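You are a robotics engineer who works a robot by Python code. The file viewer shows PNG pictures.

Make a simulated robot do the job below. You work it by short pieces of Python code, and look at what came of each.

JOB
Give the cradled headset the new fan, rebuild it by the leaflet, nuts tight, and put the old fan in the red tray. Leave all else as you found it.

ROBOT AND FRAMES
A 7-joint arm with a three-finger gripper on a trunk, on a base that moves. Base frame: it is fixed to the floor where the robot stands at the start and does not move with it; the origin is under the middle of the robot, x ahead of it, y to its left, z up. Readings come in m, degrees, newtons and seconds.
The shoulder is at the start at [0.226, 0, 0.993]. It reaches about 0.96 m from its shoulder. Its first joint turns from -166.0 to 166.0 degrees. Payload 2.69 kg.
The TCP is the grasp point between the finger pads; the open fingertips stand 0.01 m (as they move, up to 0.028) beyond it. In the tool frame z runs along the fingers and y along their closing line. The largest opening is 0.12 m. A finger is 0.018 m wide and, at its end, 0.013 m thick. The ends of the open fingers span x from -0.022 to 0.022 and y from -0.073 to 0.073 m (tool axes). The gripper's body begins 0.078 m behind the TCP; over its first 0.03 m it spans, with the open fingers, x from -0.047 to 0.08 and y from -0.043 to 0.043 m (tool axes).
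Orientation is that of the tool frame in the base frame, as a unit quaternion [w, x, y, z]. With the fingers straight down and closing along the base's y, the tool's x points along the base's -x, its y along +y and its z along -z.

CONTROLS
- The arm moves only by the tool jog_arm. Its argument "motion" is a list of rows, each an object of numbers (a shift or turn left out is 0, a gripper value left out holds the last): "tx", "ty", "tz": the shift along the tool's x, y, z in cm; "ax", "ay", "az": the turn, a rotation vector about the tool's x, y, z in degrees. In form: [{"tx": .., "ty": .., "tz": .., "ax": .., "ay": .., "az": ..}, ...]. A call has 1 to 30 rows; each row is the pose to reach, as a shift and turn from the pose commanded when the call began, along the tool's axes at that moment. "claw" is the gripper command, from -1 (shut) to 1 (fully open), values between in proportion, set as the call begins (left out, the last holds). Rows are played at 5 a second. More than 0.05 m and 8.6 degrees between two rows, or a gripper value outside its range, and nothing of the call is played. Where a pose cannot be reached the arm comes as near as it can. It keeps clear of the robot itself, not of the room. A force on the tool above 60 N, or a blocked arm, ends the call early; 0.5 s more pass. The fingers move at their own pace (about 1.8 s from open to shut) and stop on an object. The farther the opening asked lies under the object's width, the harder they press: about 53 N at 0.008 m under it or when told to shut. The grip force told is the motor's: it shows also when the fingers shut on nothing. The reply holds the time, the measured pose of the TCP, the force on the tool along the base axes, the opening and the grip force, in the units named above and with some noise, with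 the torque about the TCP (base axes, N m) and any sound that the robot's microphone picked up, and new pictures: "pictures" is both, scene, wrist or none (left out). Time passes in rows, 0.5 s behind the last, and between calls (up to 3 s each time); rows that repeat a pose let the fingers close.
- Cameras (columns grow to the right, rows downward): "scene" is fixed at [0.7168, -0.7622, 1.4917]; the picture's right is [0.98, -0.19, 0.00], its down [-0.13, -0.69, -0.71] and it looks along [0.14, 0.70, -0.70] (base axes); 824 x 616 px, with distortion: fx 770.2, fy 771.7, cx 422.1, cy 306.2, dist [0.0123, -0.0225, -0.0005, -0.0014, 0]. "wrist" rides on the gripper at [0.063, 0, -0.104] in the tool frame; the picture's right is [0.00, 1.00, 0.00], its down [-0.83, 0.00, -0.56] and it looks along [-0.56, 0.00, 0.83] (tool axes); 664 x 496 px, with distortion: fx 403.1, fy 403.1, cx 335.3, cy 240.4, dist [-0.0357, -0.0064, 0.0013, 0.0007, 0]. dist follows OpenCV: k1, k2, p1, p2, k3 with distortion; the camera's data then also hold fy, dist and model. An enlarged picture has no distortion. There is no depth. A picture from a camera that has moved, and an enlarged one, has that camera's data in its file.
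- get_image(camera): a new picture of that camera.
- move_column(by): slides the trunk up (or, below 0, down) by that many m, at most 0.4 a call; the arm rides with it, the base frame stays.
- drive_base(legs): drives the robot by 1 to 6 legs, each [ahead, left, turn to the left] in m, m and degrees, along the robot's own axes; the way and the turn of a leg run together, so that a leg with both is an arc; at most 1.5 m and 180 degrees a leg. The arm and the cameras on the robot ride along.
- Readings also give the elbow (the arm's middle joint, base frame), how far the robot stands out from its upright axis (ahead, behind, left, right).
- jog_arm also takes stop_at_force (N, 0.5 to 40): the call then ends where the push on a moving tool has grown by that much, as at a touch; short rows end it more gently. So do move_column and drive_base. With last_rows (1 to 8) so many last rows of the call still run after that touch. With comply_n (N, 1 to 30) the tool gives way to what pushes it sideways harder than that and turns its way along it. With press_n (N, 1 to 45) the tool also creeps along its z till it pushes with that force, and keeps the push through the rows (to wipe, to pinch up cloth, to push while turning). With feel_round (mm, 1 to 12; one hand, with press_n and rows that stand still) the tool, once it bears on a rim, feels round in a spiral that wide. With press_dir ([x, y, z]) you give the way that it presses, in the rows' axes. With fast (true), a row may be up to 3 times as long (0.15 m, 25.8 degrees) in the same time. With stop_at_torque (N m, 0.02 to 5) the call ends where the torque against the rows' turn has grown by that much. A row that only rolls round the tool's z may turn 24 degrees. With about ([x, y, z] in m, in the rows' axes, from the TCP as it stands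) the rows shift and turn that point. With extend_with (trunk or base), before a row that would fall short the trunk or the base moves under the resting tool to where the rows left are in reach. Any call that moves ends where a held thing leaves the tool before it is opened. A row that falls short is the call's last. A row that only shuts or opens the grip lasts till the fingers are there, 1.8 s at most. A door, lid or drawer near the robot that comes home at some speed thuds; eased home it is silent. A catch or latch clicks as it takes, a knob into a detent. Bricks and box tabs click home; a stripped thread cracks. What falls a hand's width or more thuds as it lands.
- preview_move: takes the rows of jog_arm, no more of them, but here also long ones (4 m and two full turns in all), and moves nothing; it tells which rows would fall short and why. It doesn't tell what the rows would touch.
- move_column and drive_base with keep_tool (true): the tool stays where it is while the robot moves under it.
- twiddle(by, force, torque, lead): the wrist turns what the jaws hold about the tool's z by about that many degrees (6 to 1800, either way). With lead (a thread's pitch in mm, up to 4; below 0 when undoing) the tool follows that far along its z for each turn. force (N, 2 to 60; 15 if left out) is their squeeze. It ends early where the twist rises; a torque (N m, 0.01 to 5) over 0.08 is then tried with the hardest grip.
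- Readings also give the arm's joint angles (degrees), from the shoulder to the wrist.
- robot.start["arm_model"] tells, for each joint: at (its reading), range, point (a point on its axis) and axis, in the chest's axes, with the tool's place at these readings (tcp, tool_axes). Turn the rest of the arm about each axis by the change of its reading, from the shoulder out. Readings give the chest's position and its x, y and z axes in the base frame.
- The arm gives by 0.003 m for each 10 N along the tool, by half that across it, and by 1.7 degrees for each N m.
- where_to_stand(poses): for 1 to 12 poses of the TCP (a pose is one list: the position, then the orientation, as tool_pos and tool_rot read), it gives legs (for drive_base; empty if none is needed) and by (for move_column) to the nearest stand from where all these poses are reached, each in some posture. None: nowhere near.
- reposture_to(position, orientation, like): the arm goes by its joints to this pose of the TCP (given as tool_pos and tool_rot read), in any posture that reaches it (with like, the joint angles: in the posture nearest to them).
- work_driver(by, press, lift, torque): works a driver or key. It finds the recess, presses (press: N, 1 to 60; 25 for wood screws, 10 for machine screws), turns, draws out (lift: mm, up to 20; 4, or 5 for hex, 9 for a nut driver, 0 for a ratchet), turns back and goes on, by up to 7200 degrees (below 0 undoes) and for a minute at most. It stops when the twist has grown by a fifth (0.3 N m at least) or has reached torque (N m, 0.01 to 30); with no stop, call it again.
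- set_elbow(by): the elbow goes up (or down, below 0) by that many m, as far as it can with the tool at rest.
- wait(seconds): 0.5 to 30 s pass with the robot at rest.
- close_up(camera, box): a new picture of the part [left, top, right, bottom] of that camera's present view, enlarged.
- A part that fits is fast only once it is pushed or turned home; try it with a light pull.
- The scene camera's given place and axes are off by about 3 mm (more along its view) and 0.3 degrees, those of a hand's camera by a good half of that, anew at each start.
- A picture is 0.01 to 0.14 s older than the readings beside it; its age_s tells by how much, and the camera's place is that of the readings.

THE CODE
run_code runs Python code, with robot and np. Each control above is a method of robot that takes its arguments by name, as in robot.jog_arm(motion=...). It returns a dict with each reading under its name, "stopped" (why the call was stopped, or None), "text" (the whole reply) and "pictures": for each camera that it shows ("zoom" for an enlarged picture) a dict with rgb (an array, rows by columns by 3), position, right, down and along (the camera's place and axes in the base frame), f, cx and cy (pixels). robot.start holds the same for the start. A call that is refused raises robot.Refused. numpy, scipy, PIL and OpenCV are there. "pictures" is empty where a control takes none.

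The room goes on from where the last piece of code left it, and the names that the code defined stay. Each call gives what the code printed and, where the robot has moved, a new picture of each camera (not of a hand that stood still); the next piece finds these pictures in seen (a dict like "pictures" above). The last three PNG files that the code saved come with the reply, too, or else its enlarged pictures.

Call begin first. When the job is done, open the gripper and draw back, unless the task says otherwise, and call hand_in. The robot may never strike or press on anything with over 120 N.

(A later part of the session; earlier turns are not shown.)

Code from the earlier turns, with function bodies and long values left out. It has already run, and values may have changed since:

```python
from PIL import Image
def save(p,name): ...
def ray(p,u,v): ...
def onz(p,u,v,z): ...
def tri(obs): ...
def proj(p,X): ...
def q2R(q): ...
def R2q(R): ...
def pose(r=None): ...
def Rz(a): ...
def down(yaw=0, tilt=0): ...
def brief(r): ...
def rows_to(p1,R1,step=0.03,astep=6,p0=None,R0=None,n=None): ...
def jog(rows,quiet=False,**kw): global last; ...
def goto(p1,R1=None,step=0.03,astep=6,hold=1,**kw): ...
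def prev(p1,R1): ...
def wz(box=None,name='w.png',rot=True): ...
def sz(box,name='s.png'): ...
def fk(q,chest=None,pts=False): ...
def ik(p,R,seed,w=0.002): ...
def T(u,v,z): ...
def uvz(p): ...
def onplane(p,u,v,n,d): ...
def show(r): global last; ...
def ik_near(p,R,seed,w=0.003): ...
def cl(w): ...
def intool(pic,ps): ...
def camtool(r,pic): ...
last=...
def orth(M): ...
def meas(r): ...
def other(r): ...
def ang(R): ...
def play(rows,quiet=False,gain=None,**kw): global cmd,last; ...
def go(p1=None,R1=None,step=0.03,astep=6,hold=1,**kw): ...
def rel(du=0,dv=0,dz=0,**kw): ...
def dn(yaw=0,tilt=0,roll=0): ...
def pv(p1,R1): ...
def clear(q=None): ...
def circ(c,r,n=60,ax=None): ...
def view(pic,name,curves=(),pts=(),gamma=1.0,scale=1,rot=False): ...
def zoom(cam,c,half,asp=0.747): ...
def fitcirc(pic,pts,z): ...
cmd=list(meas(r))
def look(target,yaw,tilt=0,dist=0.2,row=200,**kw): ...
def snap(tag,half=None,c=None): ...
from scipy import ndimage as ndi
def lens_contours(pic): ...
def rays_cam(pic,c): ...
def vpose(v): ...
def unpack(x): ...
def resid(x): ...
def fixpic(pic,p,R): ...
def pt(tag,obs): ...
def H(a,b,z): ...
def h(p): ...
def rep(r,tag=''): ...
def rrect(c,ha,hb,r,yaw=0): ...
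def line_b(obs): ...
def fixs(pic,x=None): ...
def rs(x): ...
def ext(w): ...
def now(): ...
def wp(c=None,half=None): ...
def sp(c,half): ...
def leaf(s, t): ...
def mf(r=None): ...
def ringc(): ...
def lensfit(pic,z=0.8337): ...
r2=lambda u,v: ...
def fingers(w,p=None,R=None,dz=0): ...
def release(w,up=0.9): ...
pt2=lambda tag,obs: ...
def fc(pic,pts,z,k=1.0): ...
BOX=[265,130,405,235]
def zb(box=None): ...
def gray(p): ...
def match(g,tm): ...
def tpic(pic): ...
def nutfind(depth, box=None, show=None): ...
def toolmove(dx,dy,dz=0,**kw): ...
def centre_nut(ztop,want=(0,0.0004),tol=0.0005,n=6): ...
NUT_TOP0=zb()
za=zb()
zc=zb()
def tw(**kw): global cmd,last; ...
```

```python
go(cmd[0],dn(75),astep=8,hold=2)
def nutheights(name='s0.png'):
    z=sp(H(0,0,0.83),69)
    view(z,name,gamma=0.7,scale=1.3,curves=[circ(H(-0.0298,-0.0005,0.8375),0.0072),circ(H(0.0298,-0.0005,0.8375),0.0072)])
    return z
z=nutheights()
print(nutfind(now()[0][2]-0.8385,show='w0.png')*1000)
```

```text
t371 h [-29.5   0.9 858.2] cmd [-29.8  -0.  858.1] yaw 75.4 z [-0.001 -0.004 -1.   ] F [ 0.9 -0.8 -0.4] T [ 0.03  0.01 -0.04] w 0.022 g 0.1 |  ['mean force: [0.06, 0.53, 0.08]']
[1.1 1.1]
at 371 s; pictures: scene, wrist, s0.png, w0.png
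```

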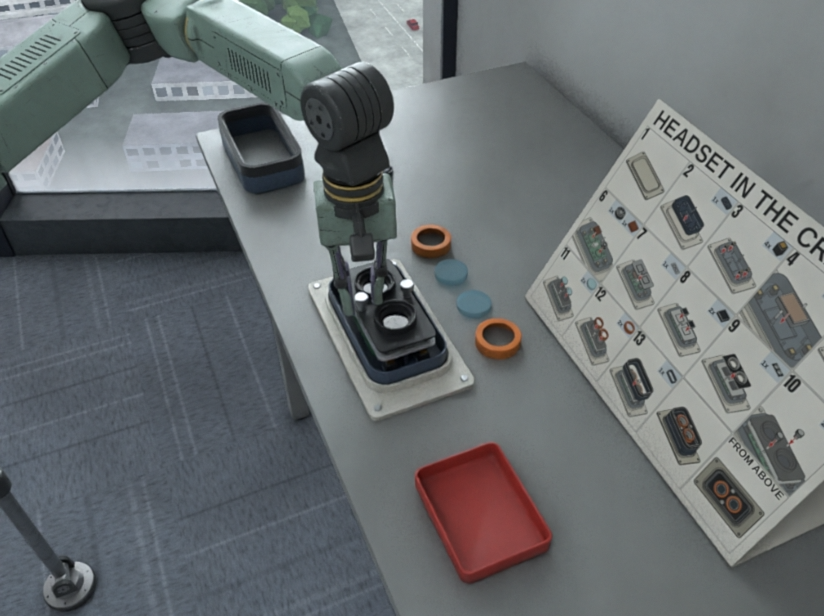

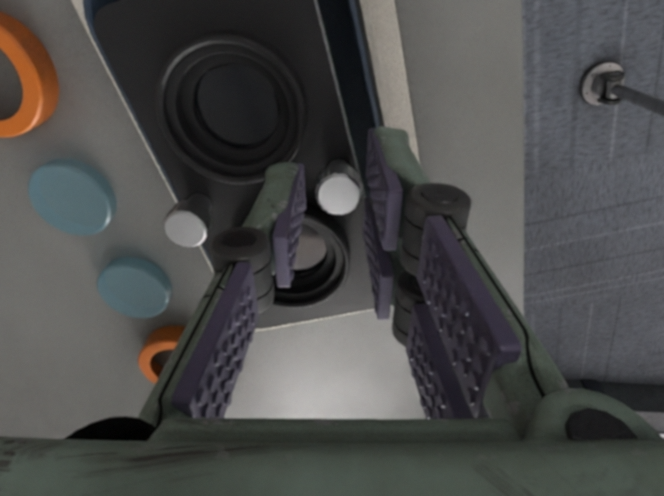

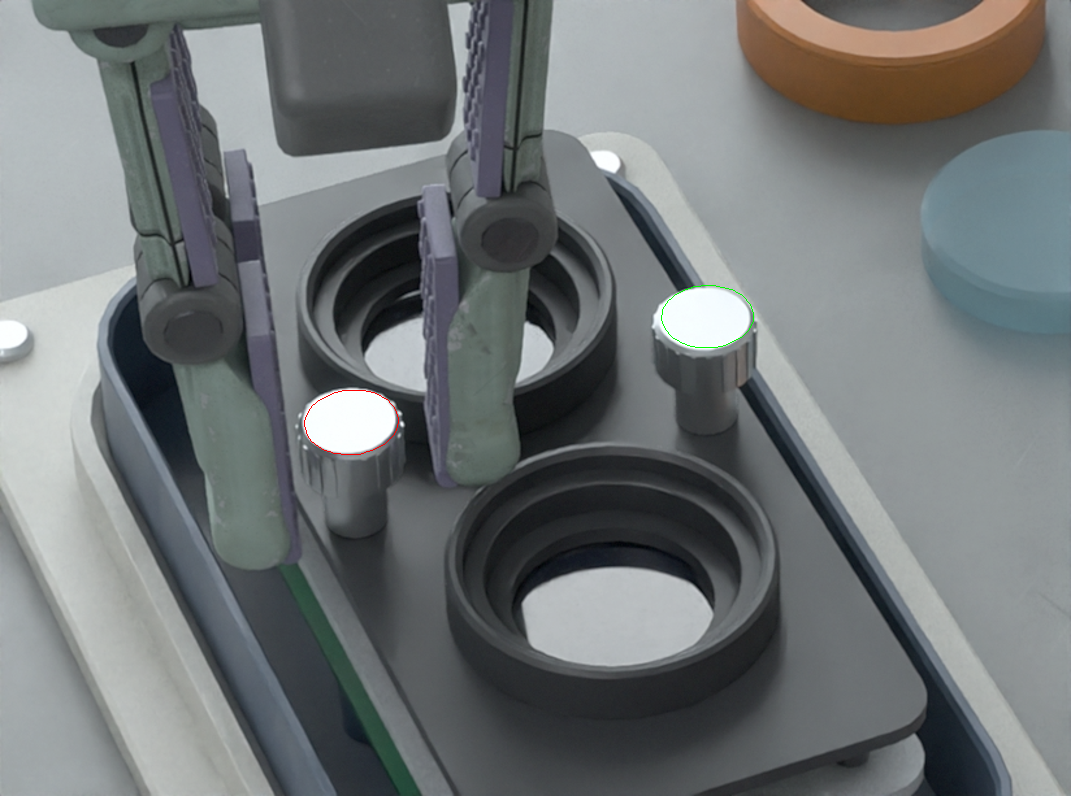

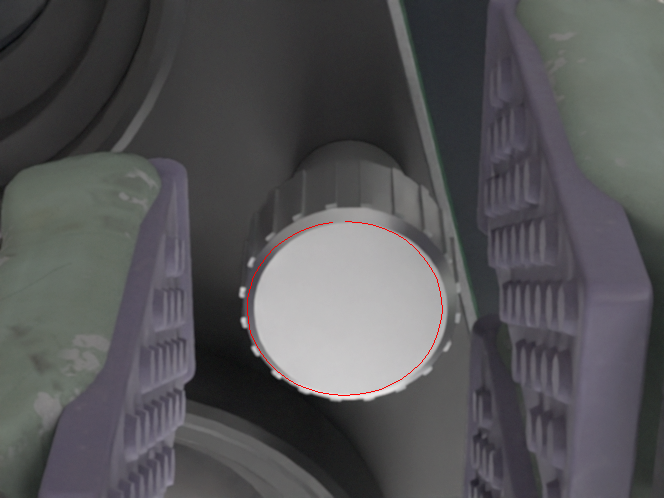

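```python
centre_nut(0.8384,tol=0.0007)
r=tw(by=-1440,lead=-0.8,force=20)
z=nutheights();view(zb(),'w0.png',gamma=0.7)
```

```text
err [1.  0.7]
  err [-0.1  0.6]
 t440 h [-30.9   0.5 863. ] cmd [-30.9   0.5 863. ] yaw 266.8 z [ 0.009 -0.008 -1.   ] F [0.1 0.1 0. ] T [-0.02 -0.02 -0.01] w 0.0147 g 53.1 | it has come off its thread and is still held ['fingers rolled: -1090.0', 'strokes: 7', 'stopped: it has come off its thread and is still held']
[-40.1, 119.0, 95.3, 109.5, 63.9, 75.5, -151.8]
at 440 s; pictures: scene, wrist, s0.png, w0.png
```

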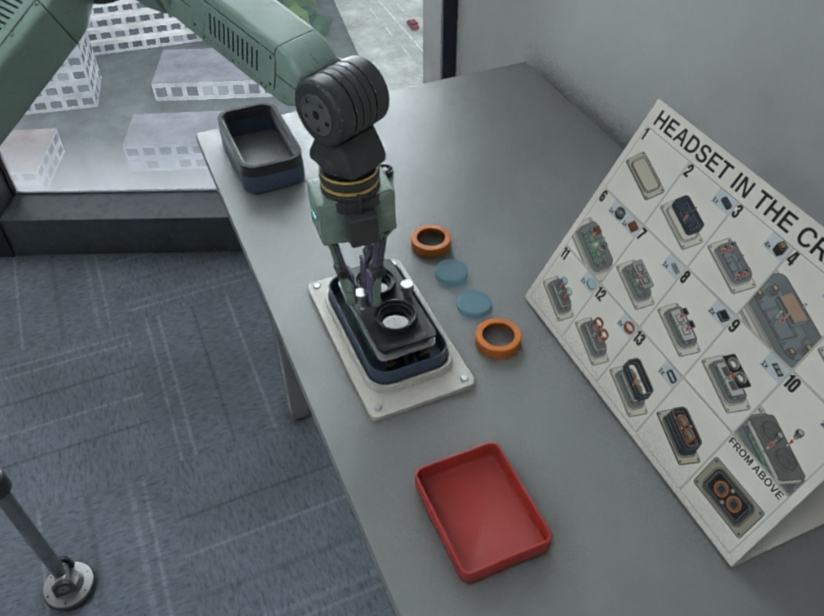

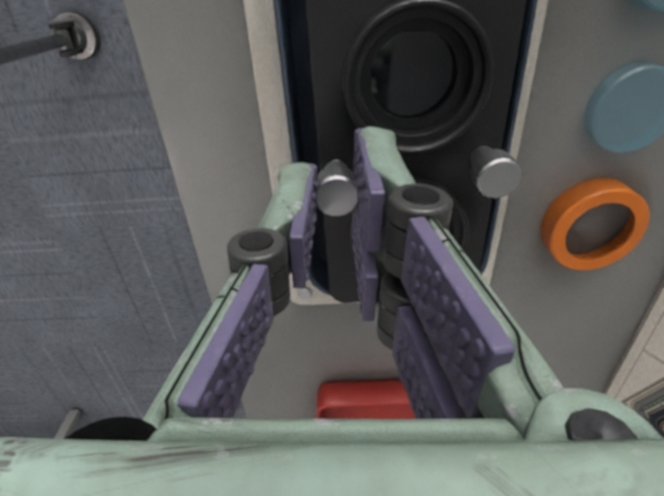

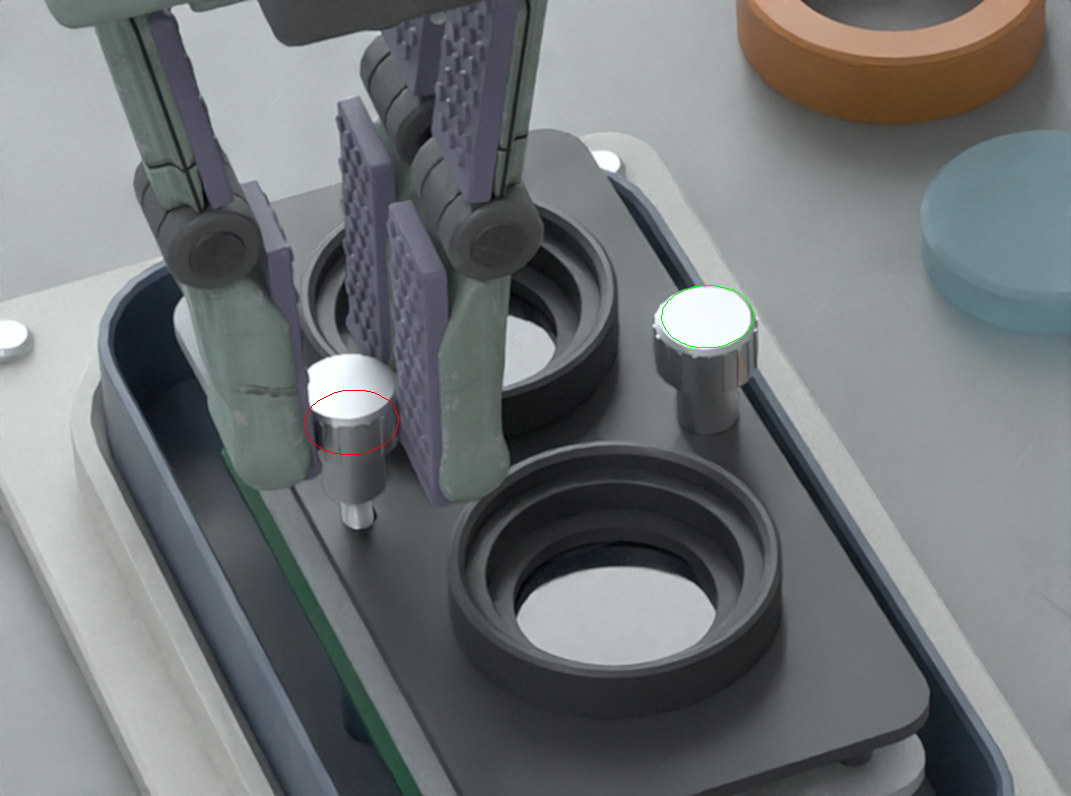

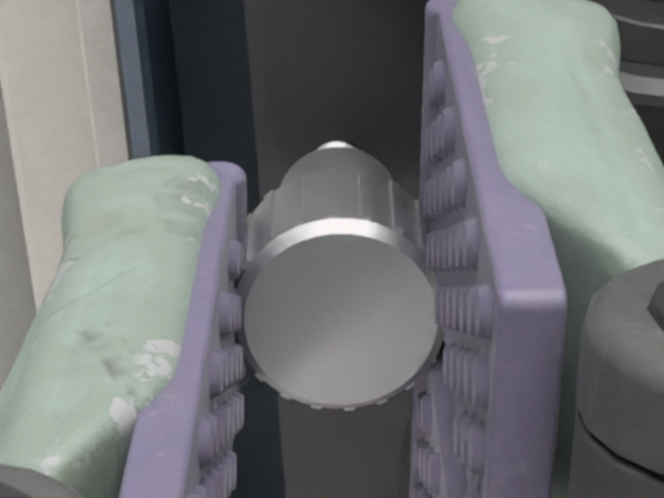

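```python
NUT1=dict(off=(cmd[0].copy(),cmd[1].copy()),pic=zb())
rel(0,0,0.01,step=0.002,stop_at_force=4,hold=1)
rel(0,0,0.03,step=0.01,hold=0,quiet=True)
go(H(-0.0,0.1,0.91),dn(180),astep=8,quiet=True)
go(H(0.06,0.40,0.89),dn(90),astep=8,step=0.025)
go(H(0.06,0.40,0.807),dn(90),step=0.015,hold=3)
rel(0,0,-0.014,step=0.0007,stop_at_force=1.5,hold=0)
NUT1['put']=(cmd[0].copy(),cmd[1].copy())
view(sp(H(0.06,0.40,0.775),69),'s0.png',gamma=0.8);view(zb(),'w0.png',gamma=0.7)
```

```text
t441 h [-31.2   0.7 875.1] cmd [-30.9   0.5 873. ] yaw 266.8 z [ 0.008 -0.01  -1.   ] F [0.2 0.3 0.9] T [-0.01  0.    0.05] w 0.0147 g 52.6 |  []
 t448 h [ 60.7 399.6 890.4] cmd [ 60.1 399.9 890.1] yaw 90.1 z [-0.     0.005 -1.   ] F [-0.3  0.5 -0.3] T [ 0.02 -0.02 -0.01] w 0.0146 g 53.1 |  []
 t450 h [ 61.8 399.  807.3] cmd [ 60.4 399.8 807.1] yaw 90.0 z [-0.    -0.002 -1.   ] F [-0.2  0.1 -0.3] T [-0.02  0.   -0.03] w 0.0146 g 52.9 |  ['mean force: [0.13, -0.15, -0.42]']
 t454 h [ 59.  398.9 799. ] cmd [ 59.  398.9 799. ] yaw 90.0 z [-0.    -0.002 -1.   ] F [-0.4  0.7  0.2] T [-0.   -0.01  0.  ] w 0.0146 g 53.6 | stopped in row 16: the force on the tool changed by as much as was ask []
at 454 s; pictures: scene, wrist, s0.png, w0.png
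```

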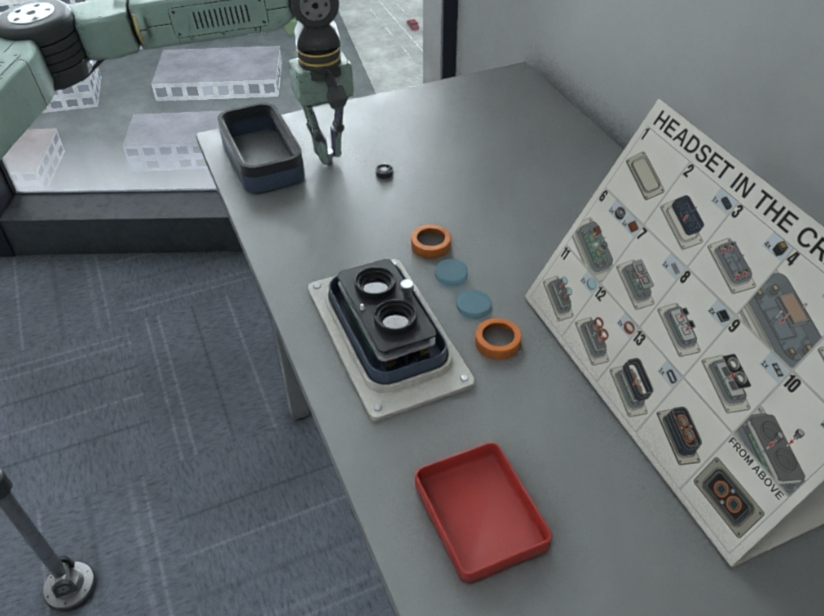

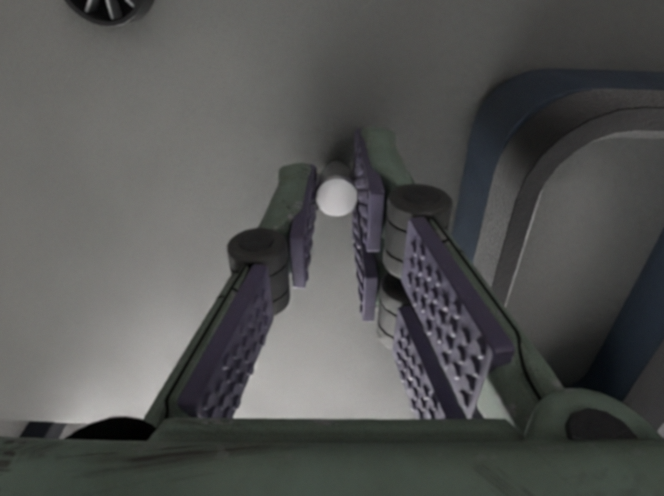

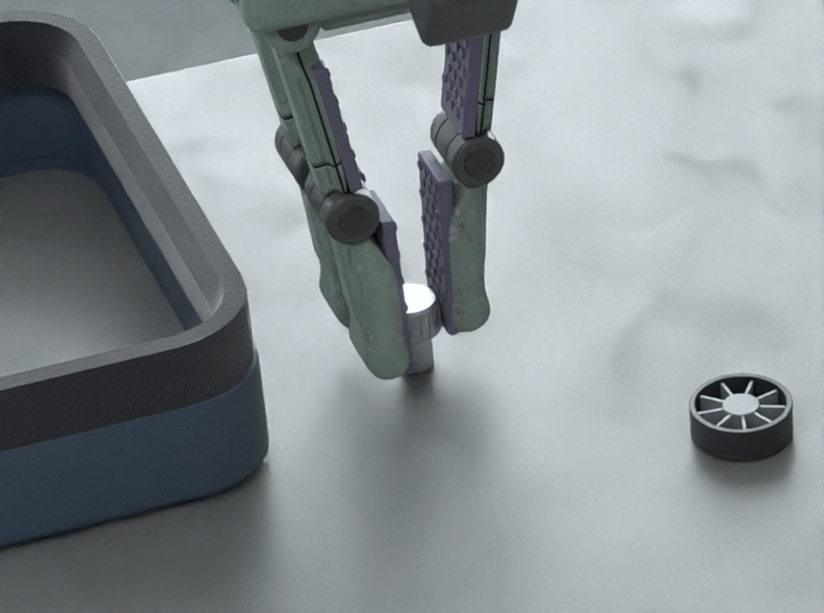

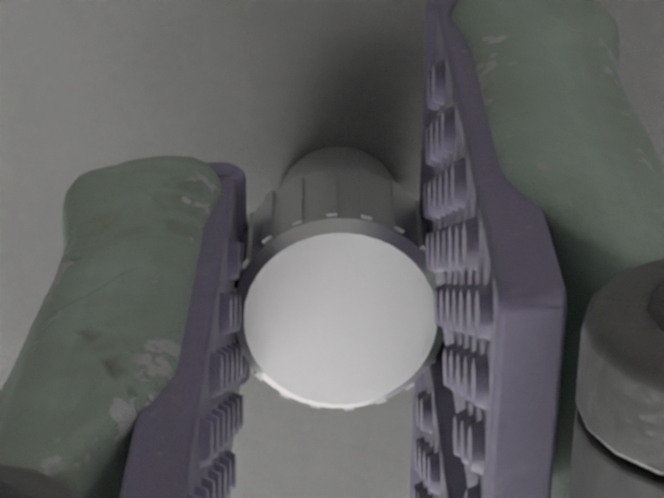

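```python
play([{}]*5,claw=cl(0.028))
view(sp(H(0.06,0.40,0.775),69),'s1.png',gamma=0.8)
release(0.028)
go(H(0.03,-0.0005,0.90),dn(75),astep=8,step=0.03,quiet=True)
go(H(0.03,-0.0005,0.872),dn(75),hold=3)
centre_nut(0.8375,tol=0.0008)
go(cmd[0]*[1,1,0]+[0,0,0.857],step=0.002,stop_at_force=3,hold=2,gain=0)
centre_nut(0.8375,tol=0.0006)
view(sp(H(0.0,0,0.83),69),'s0.png',gamma=0.6)
```

```text
t455 h [ 59.  398.9 799. ] cmd [ 59.  398.9 799. ] yaw 90.0 z [-0.    -0.002 -1.   ] F [ 0.2 -0.1  0.1] T [0.03 0.03 0.04] w 0.0279 g 0.0 |  ['mean force: [-0.06, 0.04, -0.12]']
 t462 h [ 28.7   0.8 871.4] cmd [ 29.7  -0.2 871.9] yaw 74.7 z [ 0.002  0.001 -1.   ] F [-0.2 -0.9  1. ] T [ 0.02  0.04 -0.02] w 0.0279 g 0.1 |  ['mean force: [0.22, 0.0, -0.62]']
  err [ 1.2 -1.2]
  err [-0.1 -0.4]
 t465 h [ 30.3  -0.6 856.1] cmd [ 30.5  -1.5 857. ] yaw 74.8 z [ 0.001  0.001 -1.   ] F [ 0.3 -0.2  0.4] T [ 0.01 -0.02  0.03] w 0.0279 g 0.4 |  ['mean force: [0.03, -0.65, -0.06]']
  err [1.  0.4]
  err [-0.5  1.2]
  err [-0.1 -0.5]
at 467 s; pictures: scene, wrist, s1.png, w0.png, s0.png
```

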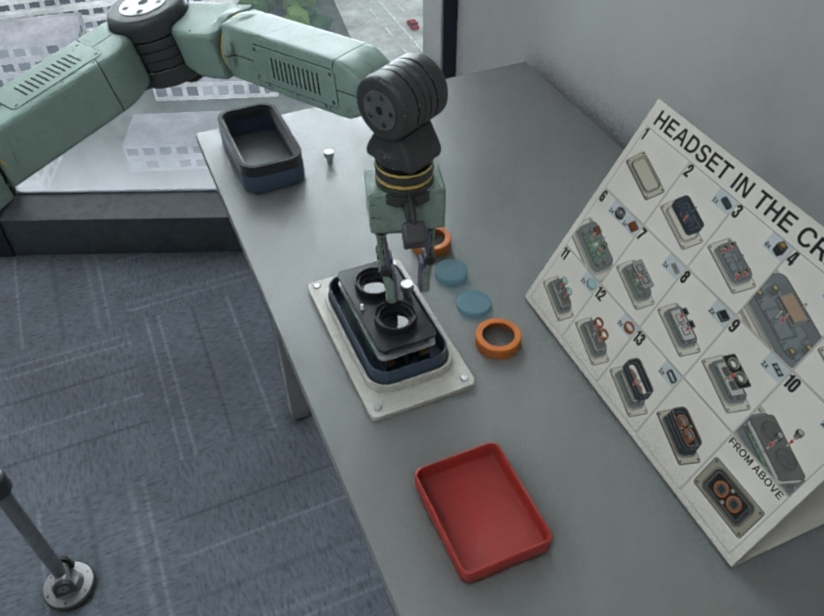

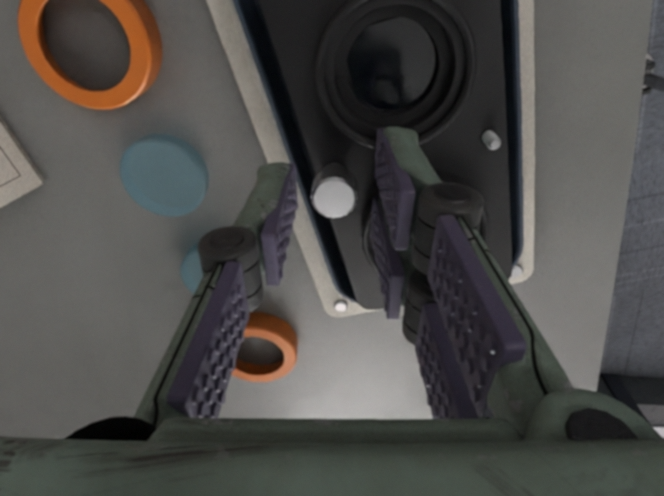

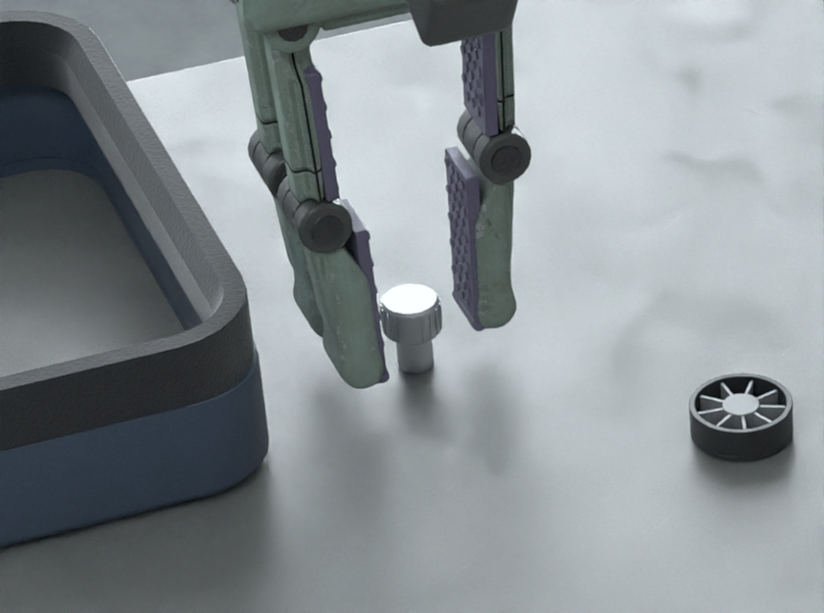

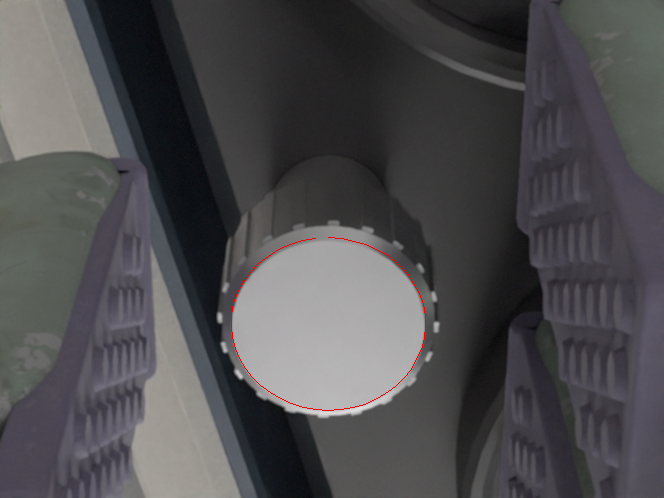

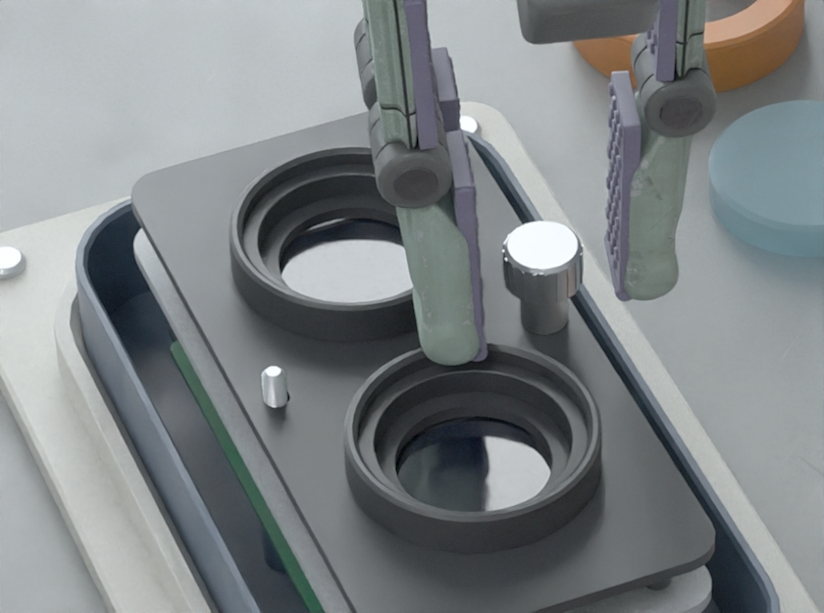

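```python
play([{}]*6,claw=cl(0.010))
r=tw(by=-1800,lead=-0.8,force=20)
z=nutheights();view(zb(),'w0.png',gamma=0.7)
```

```text
t469 h [ 29.8  -0.9 856.9] cmd [ 29.2  -1.4 857. ] yaw 74.8 z [ 0.003  0.001 -1.   ] F [0.2 0.2 0.6] T [ 0.   -0.03  0.04] w 0.0147 g 25.3 |  ['mean force: [0.81, -0.1, -0.15]']
 t539 h [ 29.1  -1.  859.6] cmd [ 29.1  -1.  859.6] yaw 274.9 z [ 0.011 -0.012 -1.   ] F [0.1 0.2 0. ] T [-0.01  0.01  0.01] w 0.0221 g 0.1 |  ['mean force: [0.06, -0.05, 0.17]', 'fingers rolled: -1100.0', 'strokes: 7']
[-34.0, 119.3, 102.0, 97.0, 61.5, 75.3, -151.5]
at 539 s; pictures: scene, wrist, s0.png, w0.png
```

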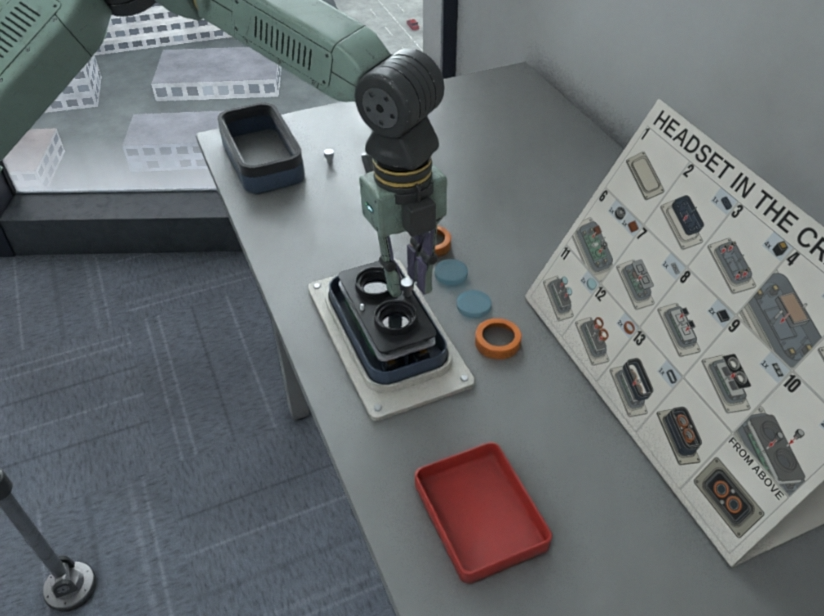

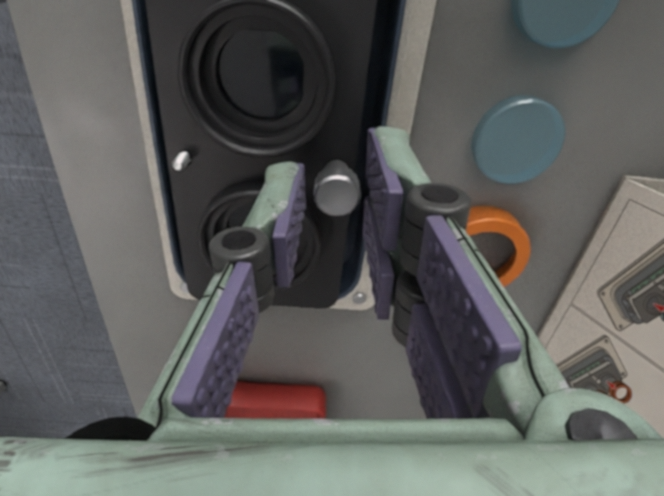

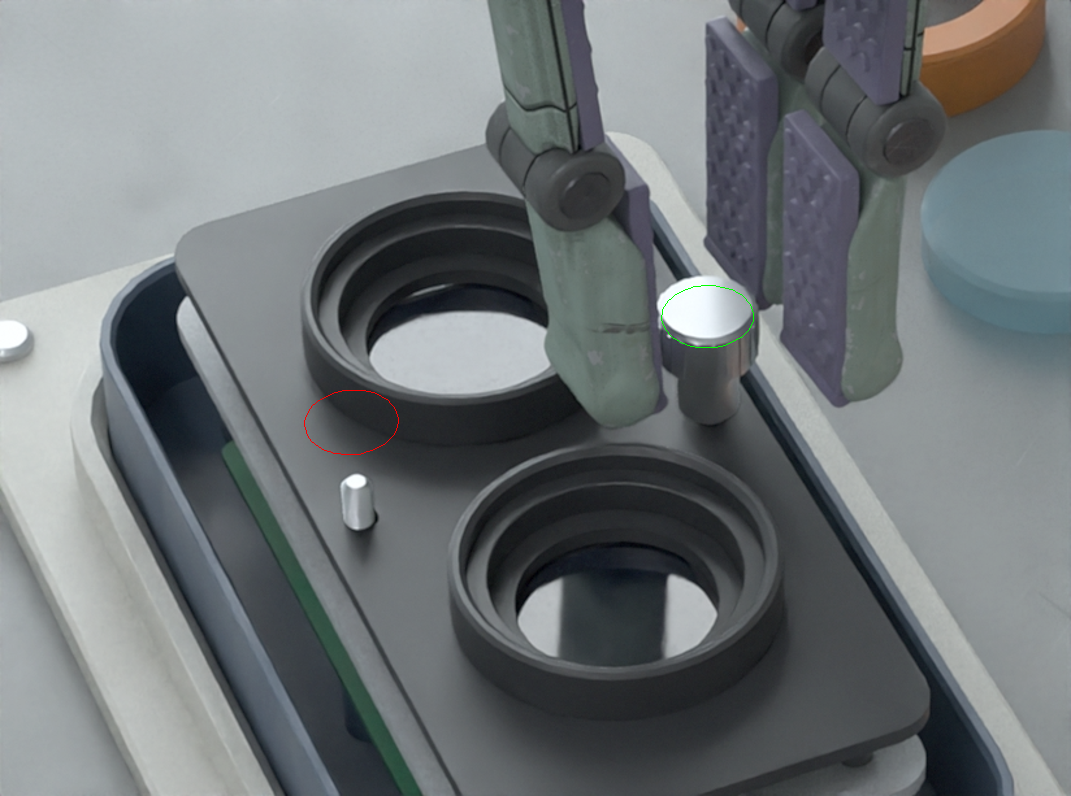

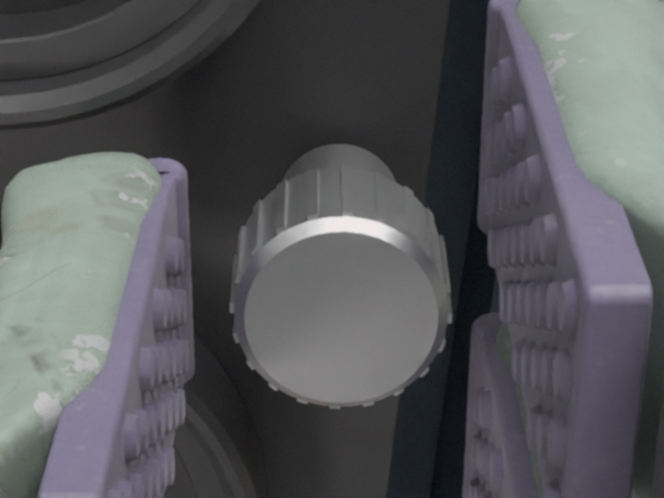

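```python
go(cmd[0],dn(180),astep=8,hold=0,quiet=True)
go(cmd[0],dn(90),astep=8,hold=3)
centre_nut(0.84,tol=0.0007)
r=tw(by=-900,lead=-0.8,force=20)
z=nutheights();view(zb(),'w0.png',gamma=0.7)
```

```text
t545 h [ 28.8  -1.1 860.7] cmd [ 28.9  -0.8 859.9] yaw 90.3 z [-0.005  0.001 -1.   ] F [ 0.2 -0.5  0.3] T [-0.03 -0.   -0.01] w 0.0221 g 0.1 |  ['mean force: [0.15, -0.17, -0.12]']
  err [ 0.1 -1.2]
  err [-0.1 -0.3]
 t566 h [ 29.   -0.4 863.2] cmd [ 29.   -0.4 863.2] yaw 270.2 z [ 0.003 -0.003 -1.   ] F [ 0.9 -1.2 -0.3] T [-0.01 -0.03  0.02] w 0.0144 g 53.0 | it has come off its thread and is still held ['fingers rolled: -360.0', 'strokes: 3', 'stopped: it has come off its thread and is still held']
[-34.9, 111.7, 94.0, 96.5, 68.8, 83.6, -150.0]
at 566 s; pictures: scene, wrist, s0.png, w0.png
```

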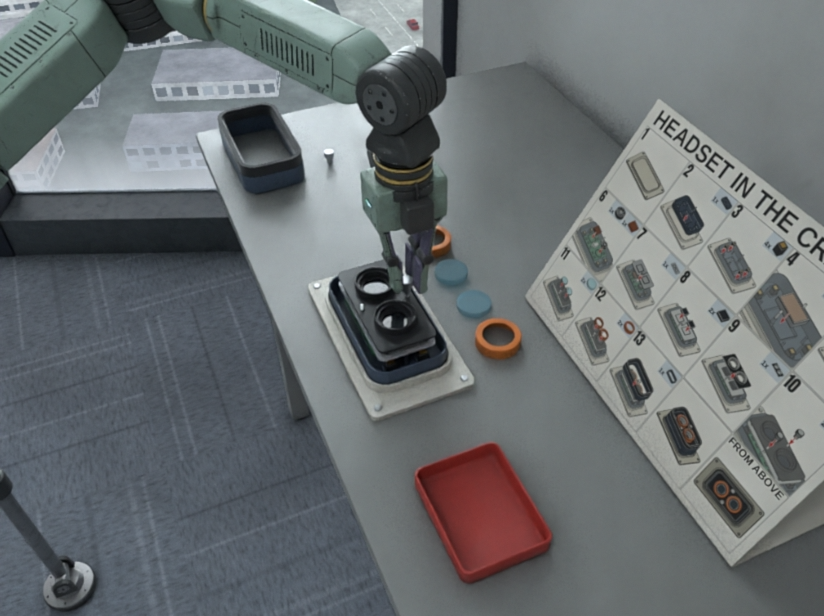

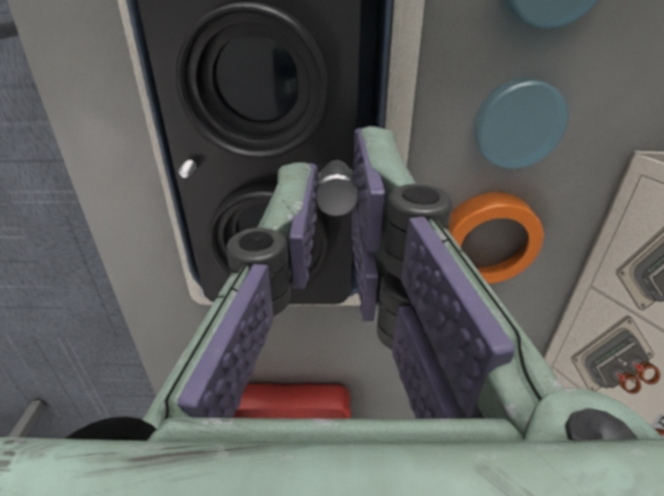

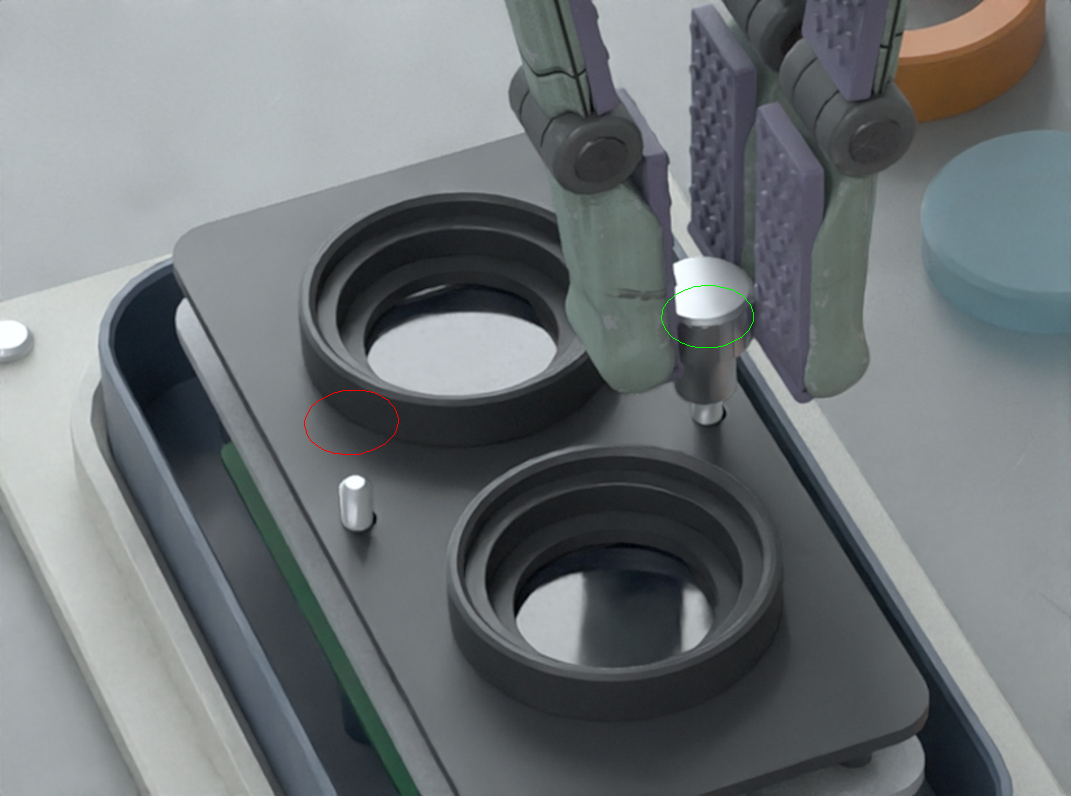

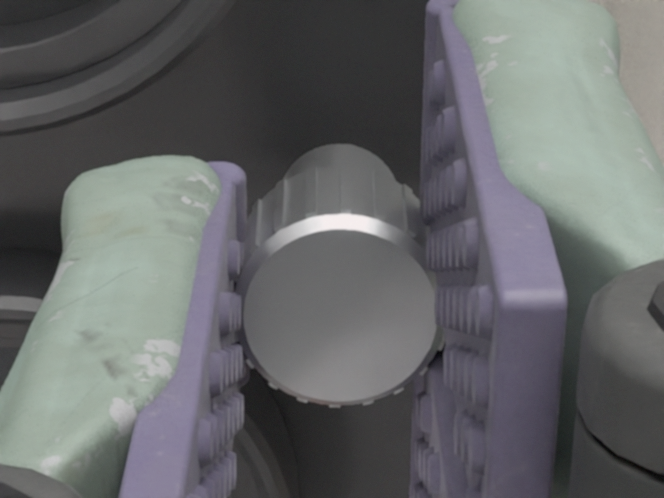

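```python
NUT2=dict(off=(cmd[0].copy(),cmd[1].copy()),pic=zb())
rel(0,0,0.01,step=0.002,stop_at_force=4,hold=1)
rel(0,0,0.03,step=0.01,hold=0,quiet=True)
go(H(0.03,0.1,0.91),dn(180),astep=8,quiet=True)
go(H(0.06,0.465,0.89),dn(90),astep=8,step=0.025)
go(H(0.06,0.465,0.806),dn(90),step=0.015,hold=3)
rel(0,0,-0.013,step=0.0007,stop_at_force=1.5,hold=0)
NUT2['put']=(cmd[0].copy(),cmd[1].copy())
play([{}]*5,claw=cl(0.028))
release(0.028)
view(sp(H(0.06,0.43,0.775),69),'s0.png',gamma=0.8)
look(H(0,0,0.82),90,25,0.21,hold=3,claw=cl(0.095))
C1=wp(H(0,0,0.82),170);view(C1,'w0.png',gamma=0.5,scale=1.5,curves=[rrect(H(0,0,0.8175),0.0375,0.077,0.008)])
```

```text
t567 h [ 28.2  -0.1 874.9] cmd [ 29.   -0.4 873.2] yaw 270.2 z [ 0.003 -0.003 -1.   ] F [0.6 0.4 0. ] T [ 0.03 -0.03 -0.01] w 0.0144 g 52.9 |  []
 t575 h [ 58.1 465.3 890.9] cmd [ 59.6 465.1 890.2] yaw 90.2 z [ 0.001  0.003 -1.   ] F [-0.6  0.  -0.3] T [-0.03 -0.02 -0.02] w 0.0144 g 52.4 |  []
 t577 h [ 59.4 466.1 806.1] cmd [ 59.9 465.2 806. ] yaw 90.3 z [ 0.001  0.003 -1.   ] F [ 0.3 -0.2 -0.9] T [ 0.05 -0.    0.01] w 0.0144 g 52.8 |  ['mean force: [0.08, -0.02, -0.01]']
 t580 h [ 59.6 464.5 799.1] cmd [ 59.6 464.5 799.1] yaw 90.3 z [ 0.001  0.003 -1.   ] F [-0.5  0.3 -0.7] T [0.03 0.   0.02] w 0.0144 g 52.6 | stopped in row 13: the force on the tool changed by as much as was ask []
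 t582 h [ 59.6 464.5 799.1] cmd [ 59.6 464.5 799.1] yaw 90.3 z [ 0.001  0.003 -1.   ] F [0.6 0.4 1.1] T [ 0.02  0.01 -0.01] w 0.0278 g 0.1 |  ['mean force: [0.12, -0.07, -0.14]']
 t588 h [ -0.9   2.3 911.8] cmd [  0.2   2.  909.4] yaw 89.8 z [-0.004 -0.428 -0.904] F [-1.5  0.9  0.1] T [-0.01 -0.01  0.04] w 0.0944 g 0.1 |  ['mean force: [-0.15, -0.62, 0.24]']
at 588 s; pictures: scene, wrist, s0.png, w0.png
```

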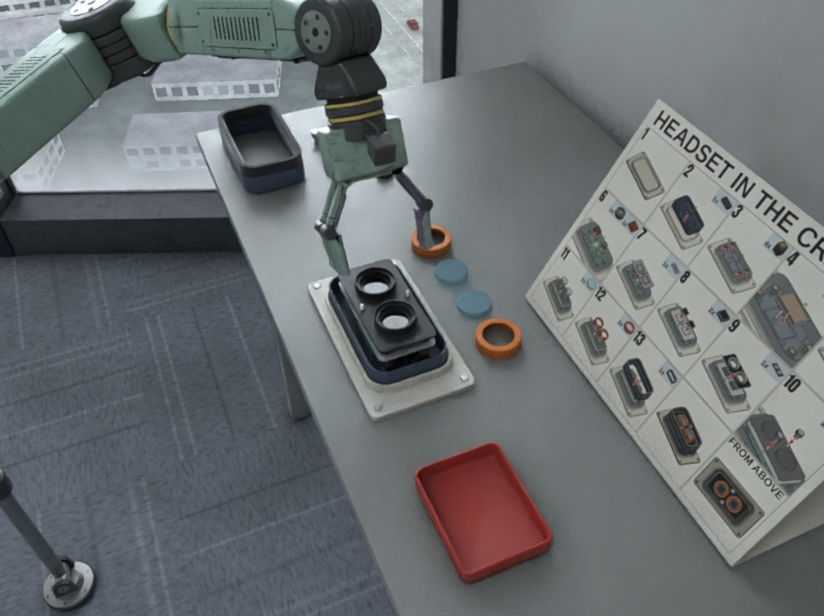

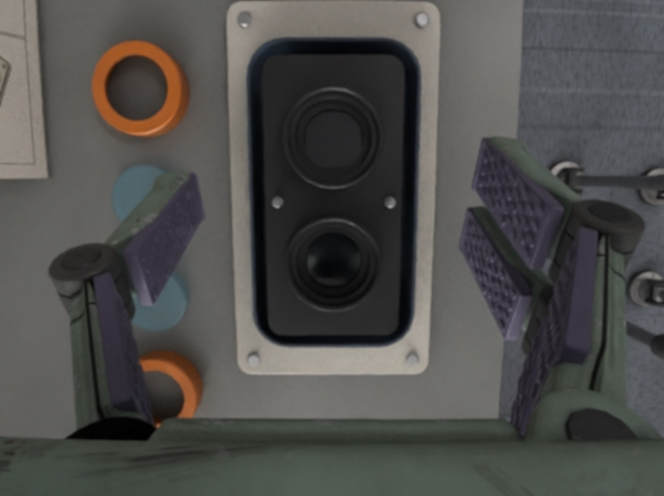

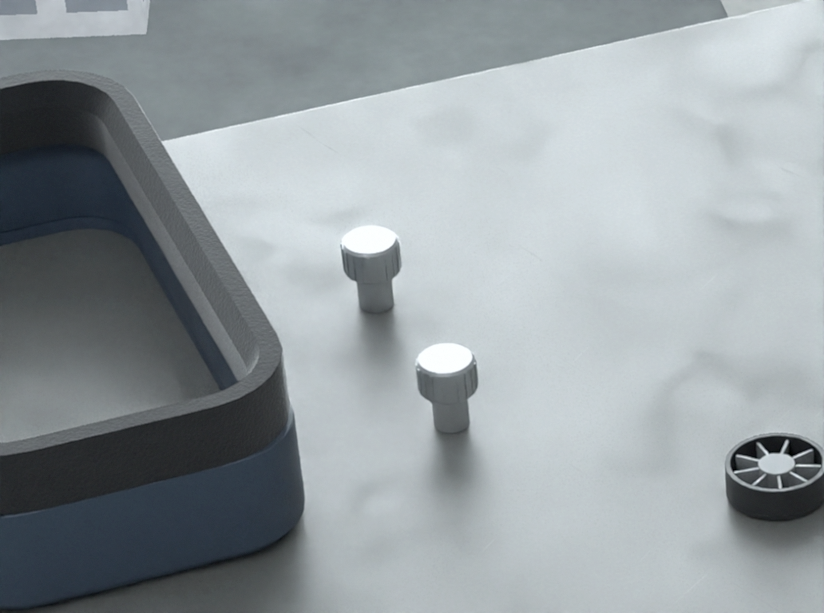

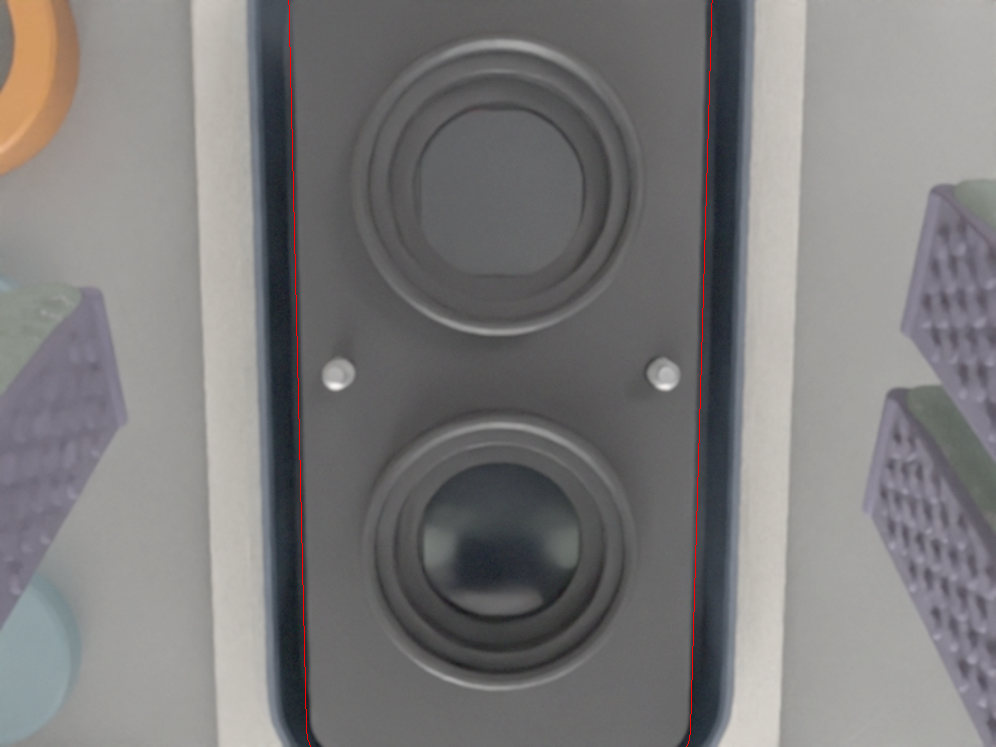

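```python
print(h(onz(C1,338/1.5,374/1.5,0.8265))*1000,h(onz(C1,664/1.5,374/1.5,0.8265))*1000)
go(H(0,-0.0005,0.885),dn(90),hold=2,claw=cl(0.09))
go(H(0,-0.0005,0.853),dn(90),hold=3)
go(H(0,-0.0005,0.8332),dn(90),step=0.003,stop_at_force=3,hold=3)
play([{}]*6,claw=cl(0.0705))
CARR=dict(cmd=(cmd[0].copy(),cmd[1].copy()),meas=meas(last),w=last['width'],pic0=wp(),z0=zb([190,90,480,306]))
view(CARR['z0'],'w0.png',gamma=0.5,scale=1.5)
view(sp(H(0,0,0.82),69),'s0.png',gamma=0.6)
```

```text
[ 28.7389  -0.7102 826.5   ] [-29.3349  -0.8773 826.5   ]
 t590 h [ -0.1  -1.2 886.3] cmd [ -0.   -0.6 885.3] yaw 89.8 z [ 0.003 -0.002 -1.   ] F [-0.  -0.2  0.3] T [ 0.03 -0.02 -0.02] w 0.0902 g 0.0 |  ['mean force: [0.24, 0.3, -0.28]']
 t591 h [ -2.5  -0.2 854.2] cmd [ -0.5  -0.4 853.2] yaw 89.8 z [ 0.002 -0.004 -1.   ] F [-0.3 -0.6 -0.4] T [-0.03 -0.03  0.01] w 0.0902 g 0.0 |  ['mean force: [-0.23, -0.38, -0.22]']
 t593 h [ -1.6  -0.6 832.8] cmd [ -0.3  -0.5 833.1] yaw 89.7 z [-0.004 -0.002 -1.   ] F [-0.8  0.8  0.1] T [-0.03 -0.03 -0.02] w 0.0902 g 0.0 |  ['mean force: [0.09, -0.36, -0.22]']
 t595 h [ -1.   -0.1 833. ] cmd [ -0.5  -0.4 833.1] yaw 89.7 z [-0.002 -0.002 -1.   ] F [-0.1  0.4 -0.5] T [0. 0. 0.] w 0.0738 g 16.7 |  ['mean force: [0.34, 0.16, 0.14]']
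at 595 s; pictures: scene, wrist, w0.png, s0.png
```

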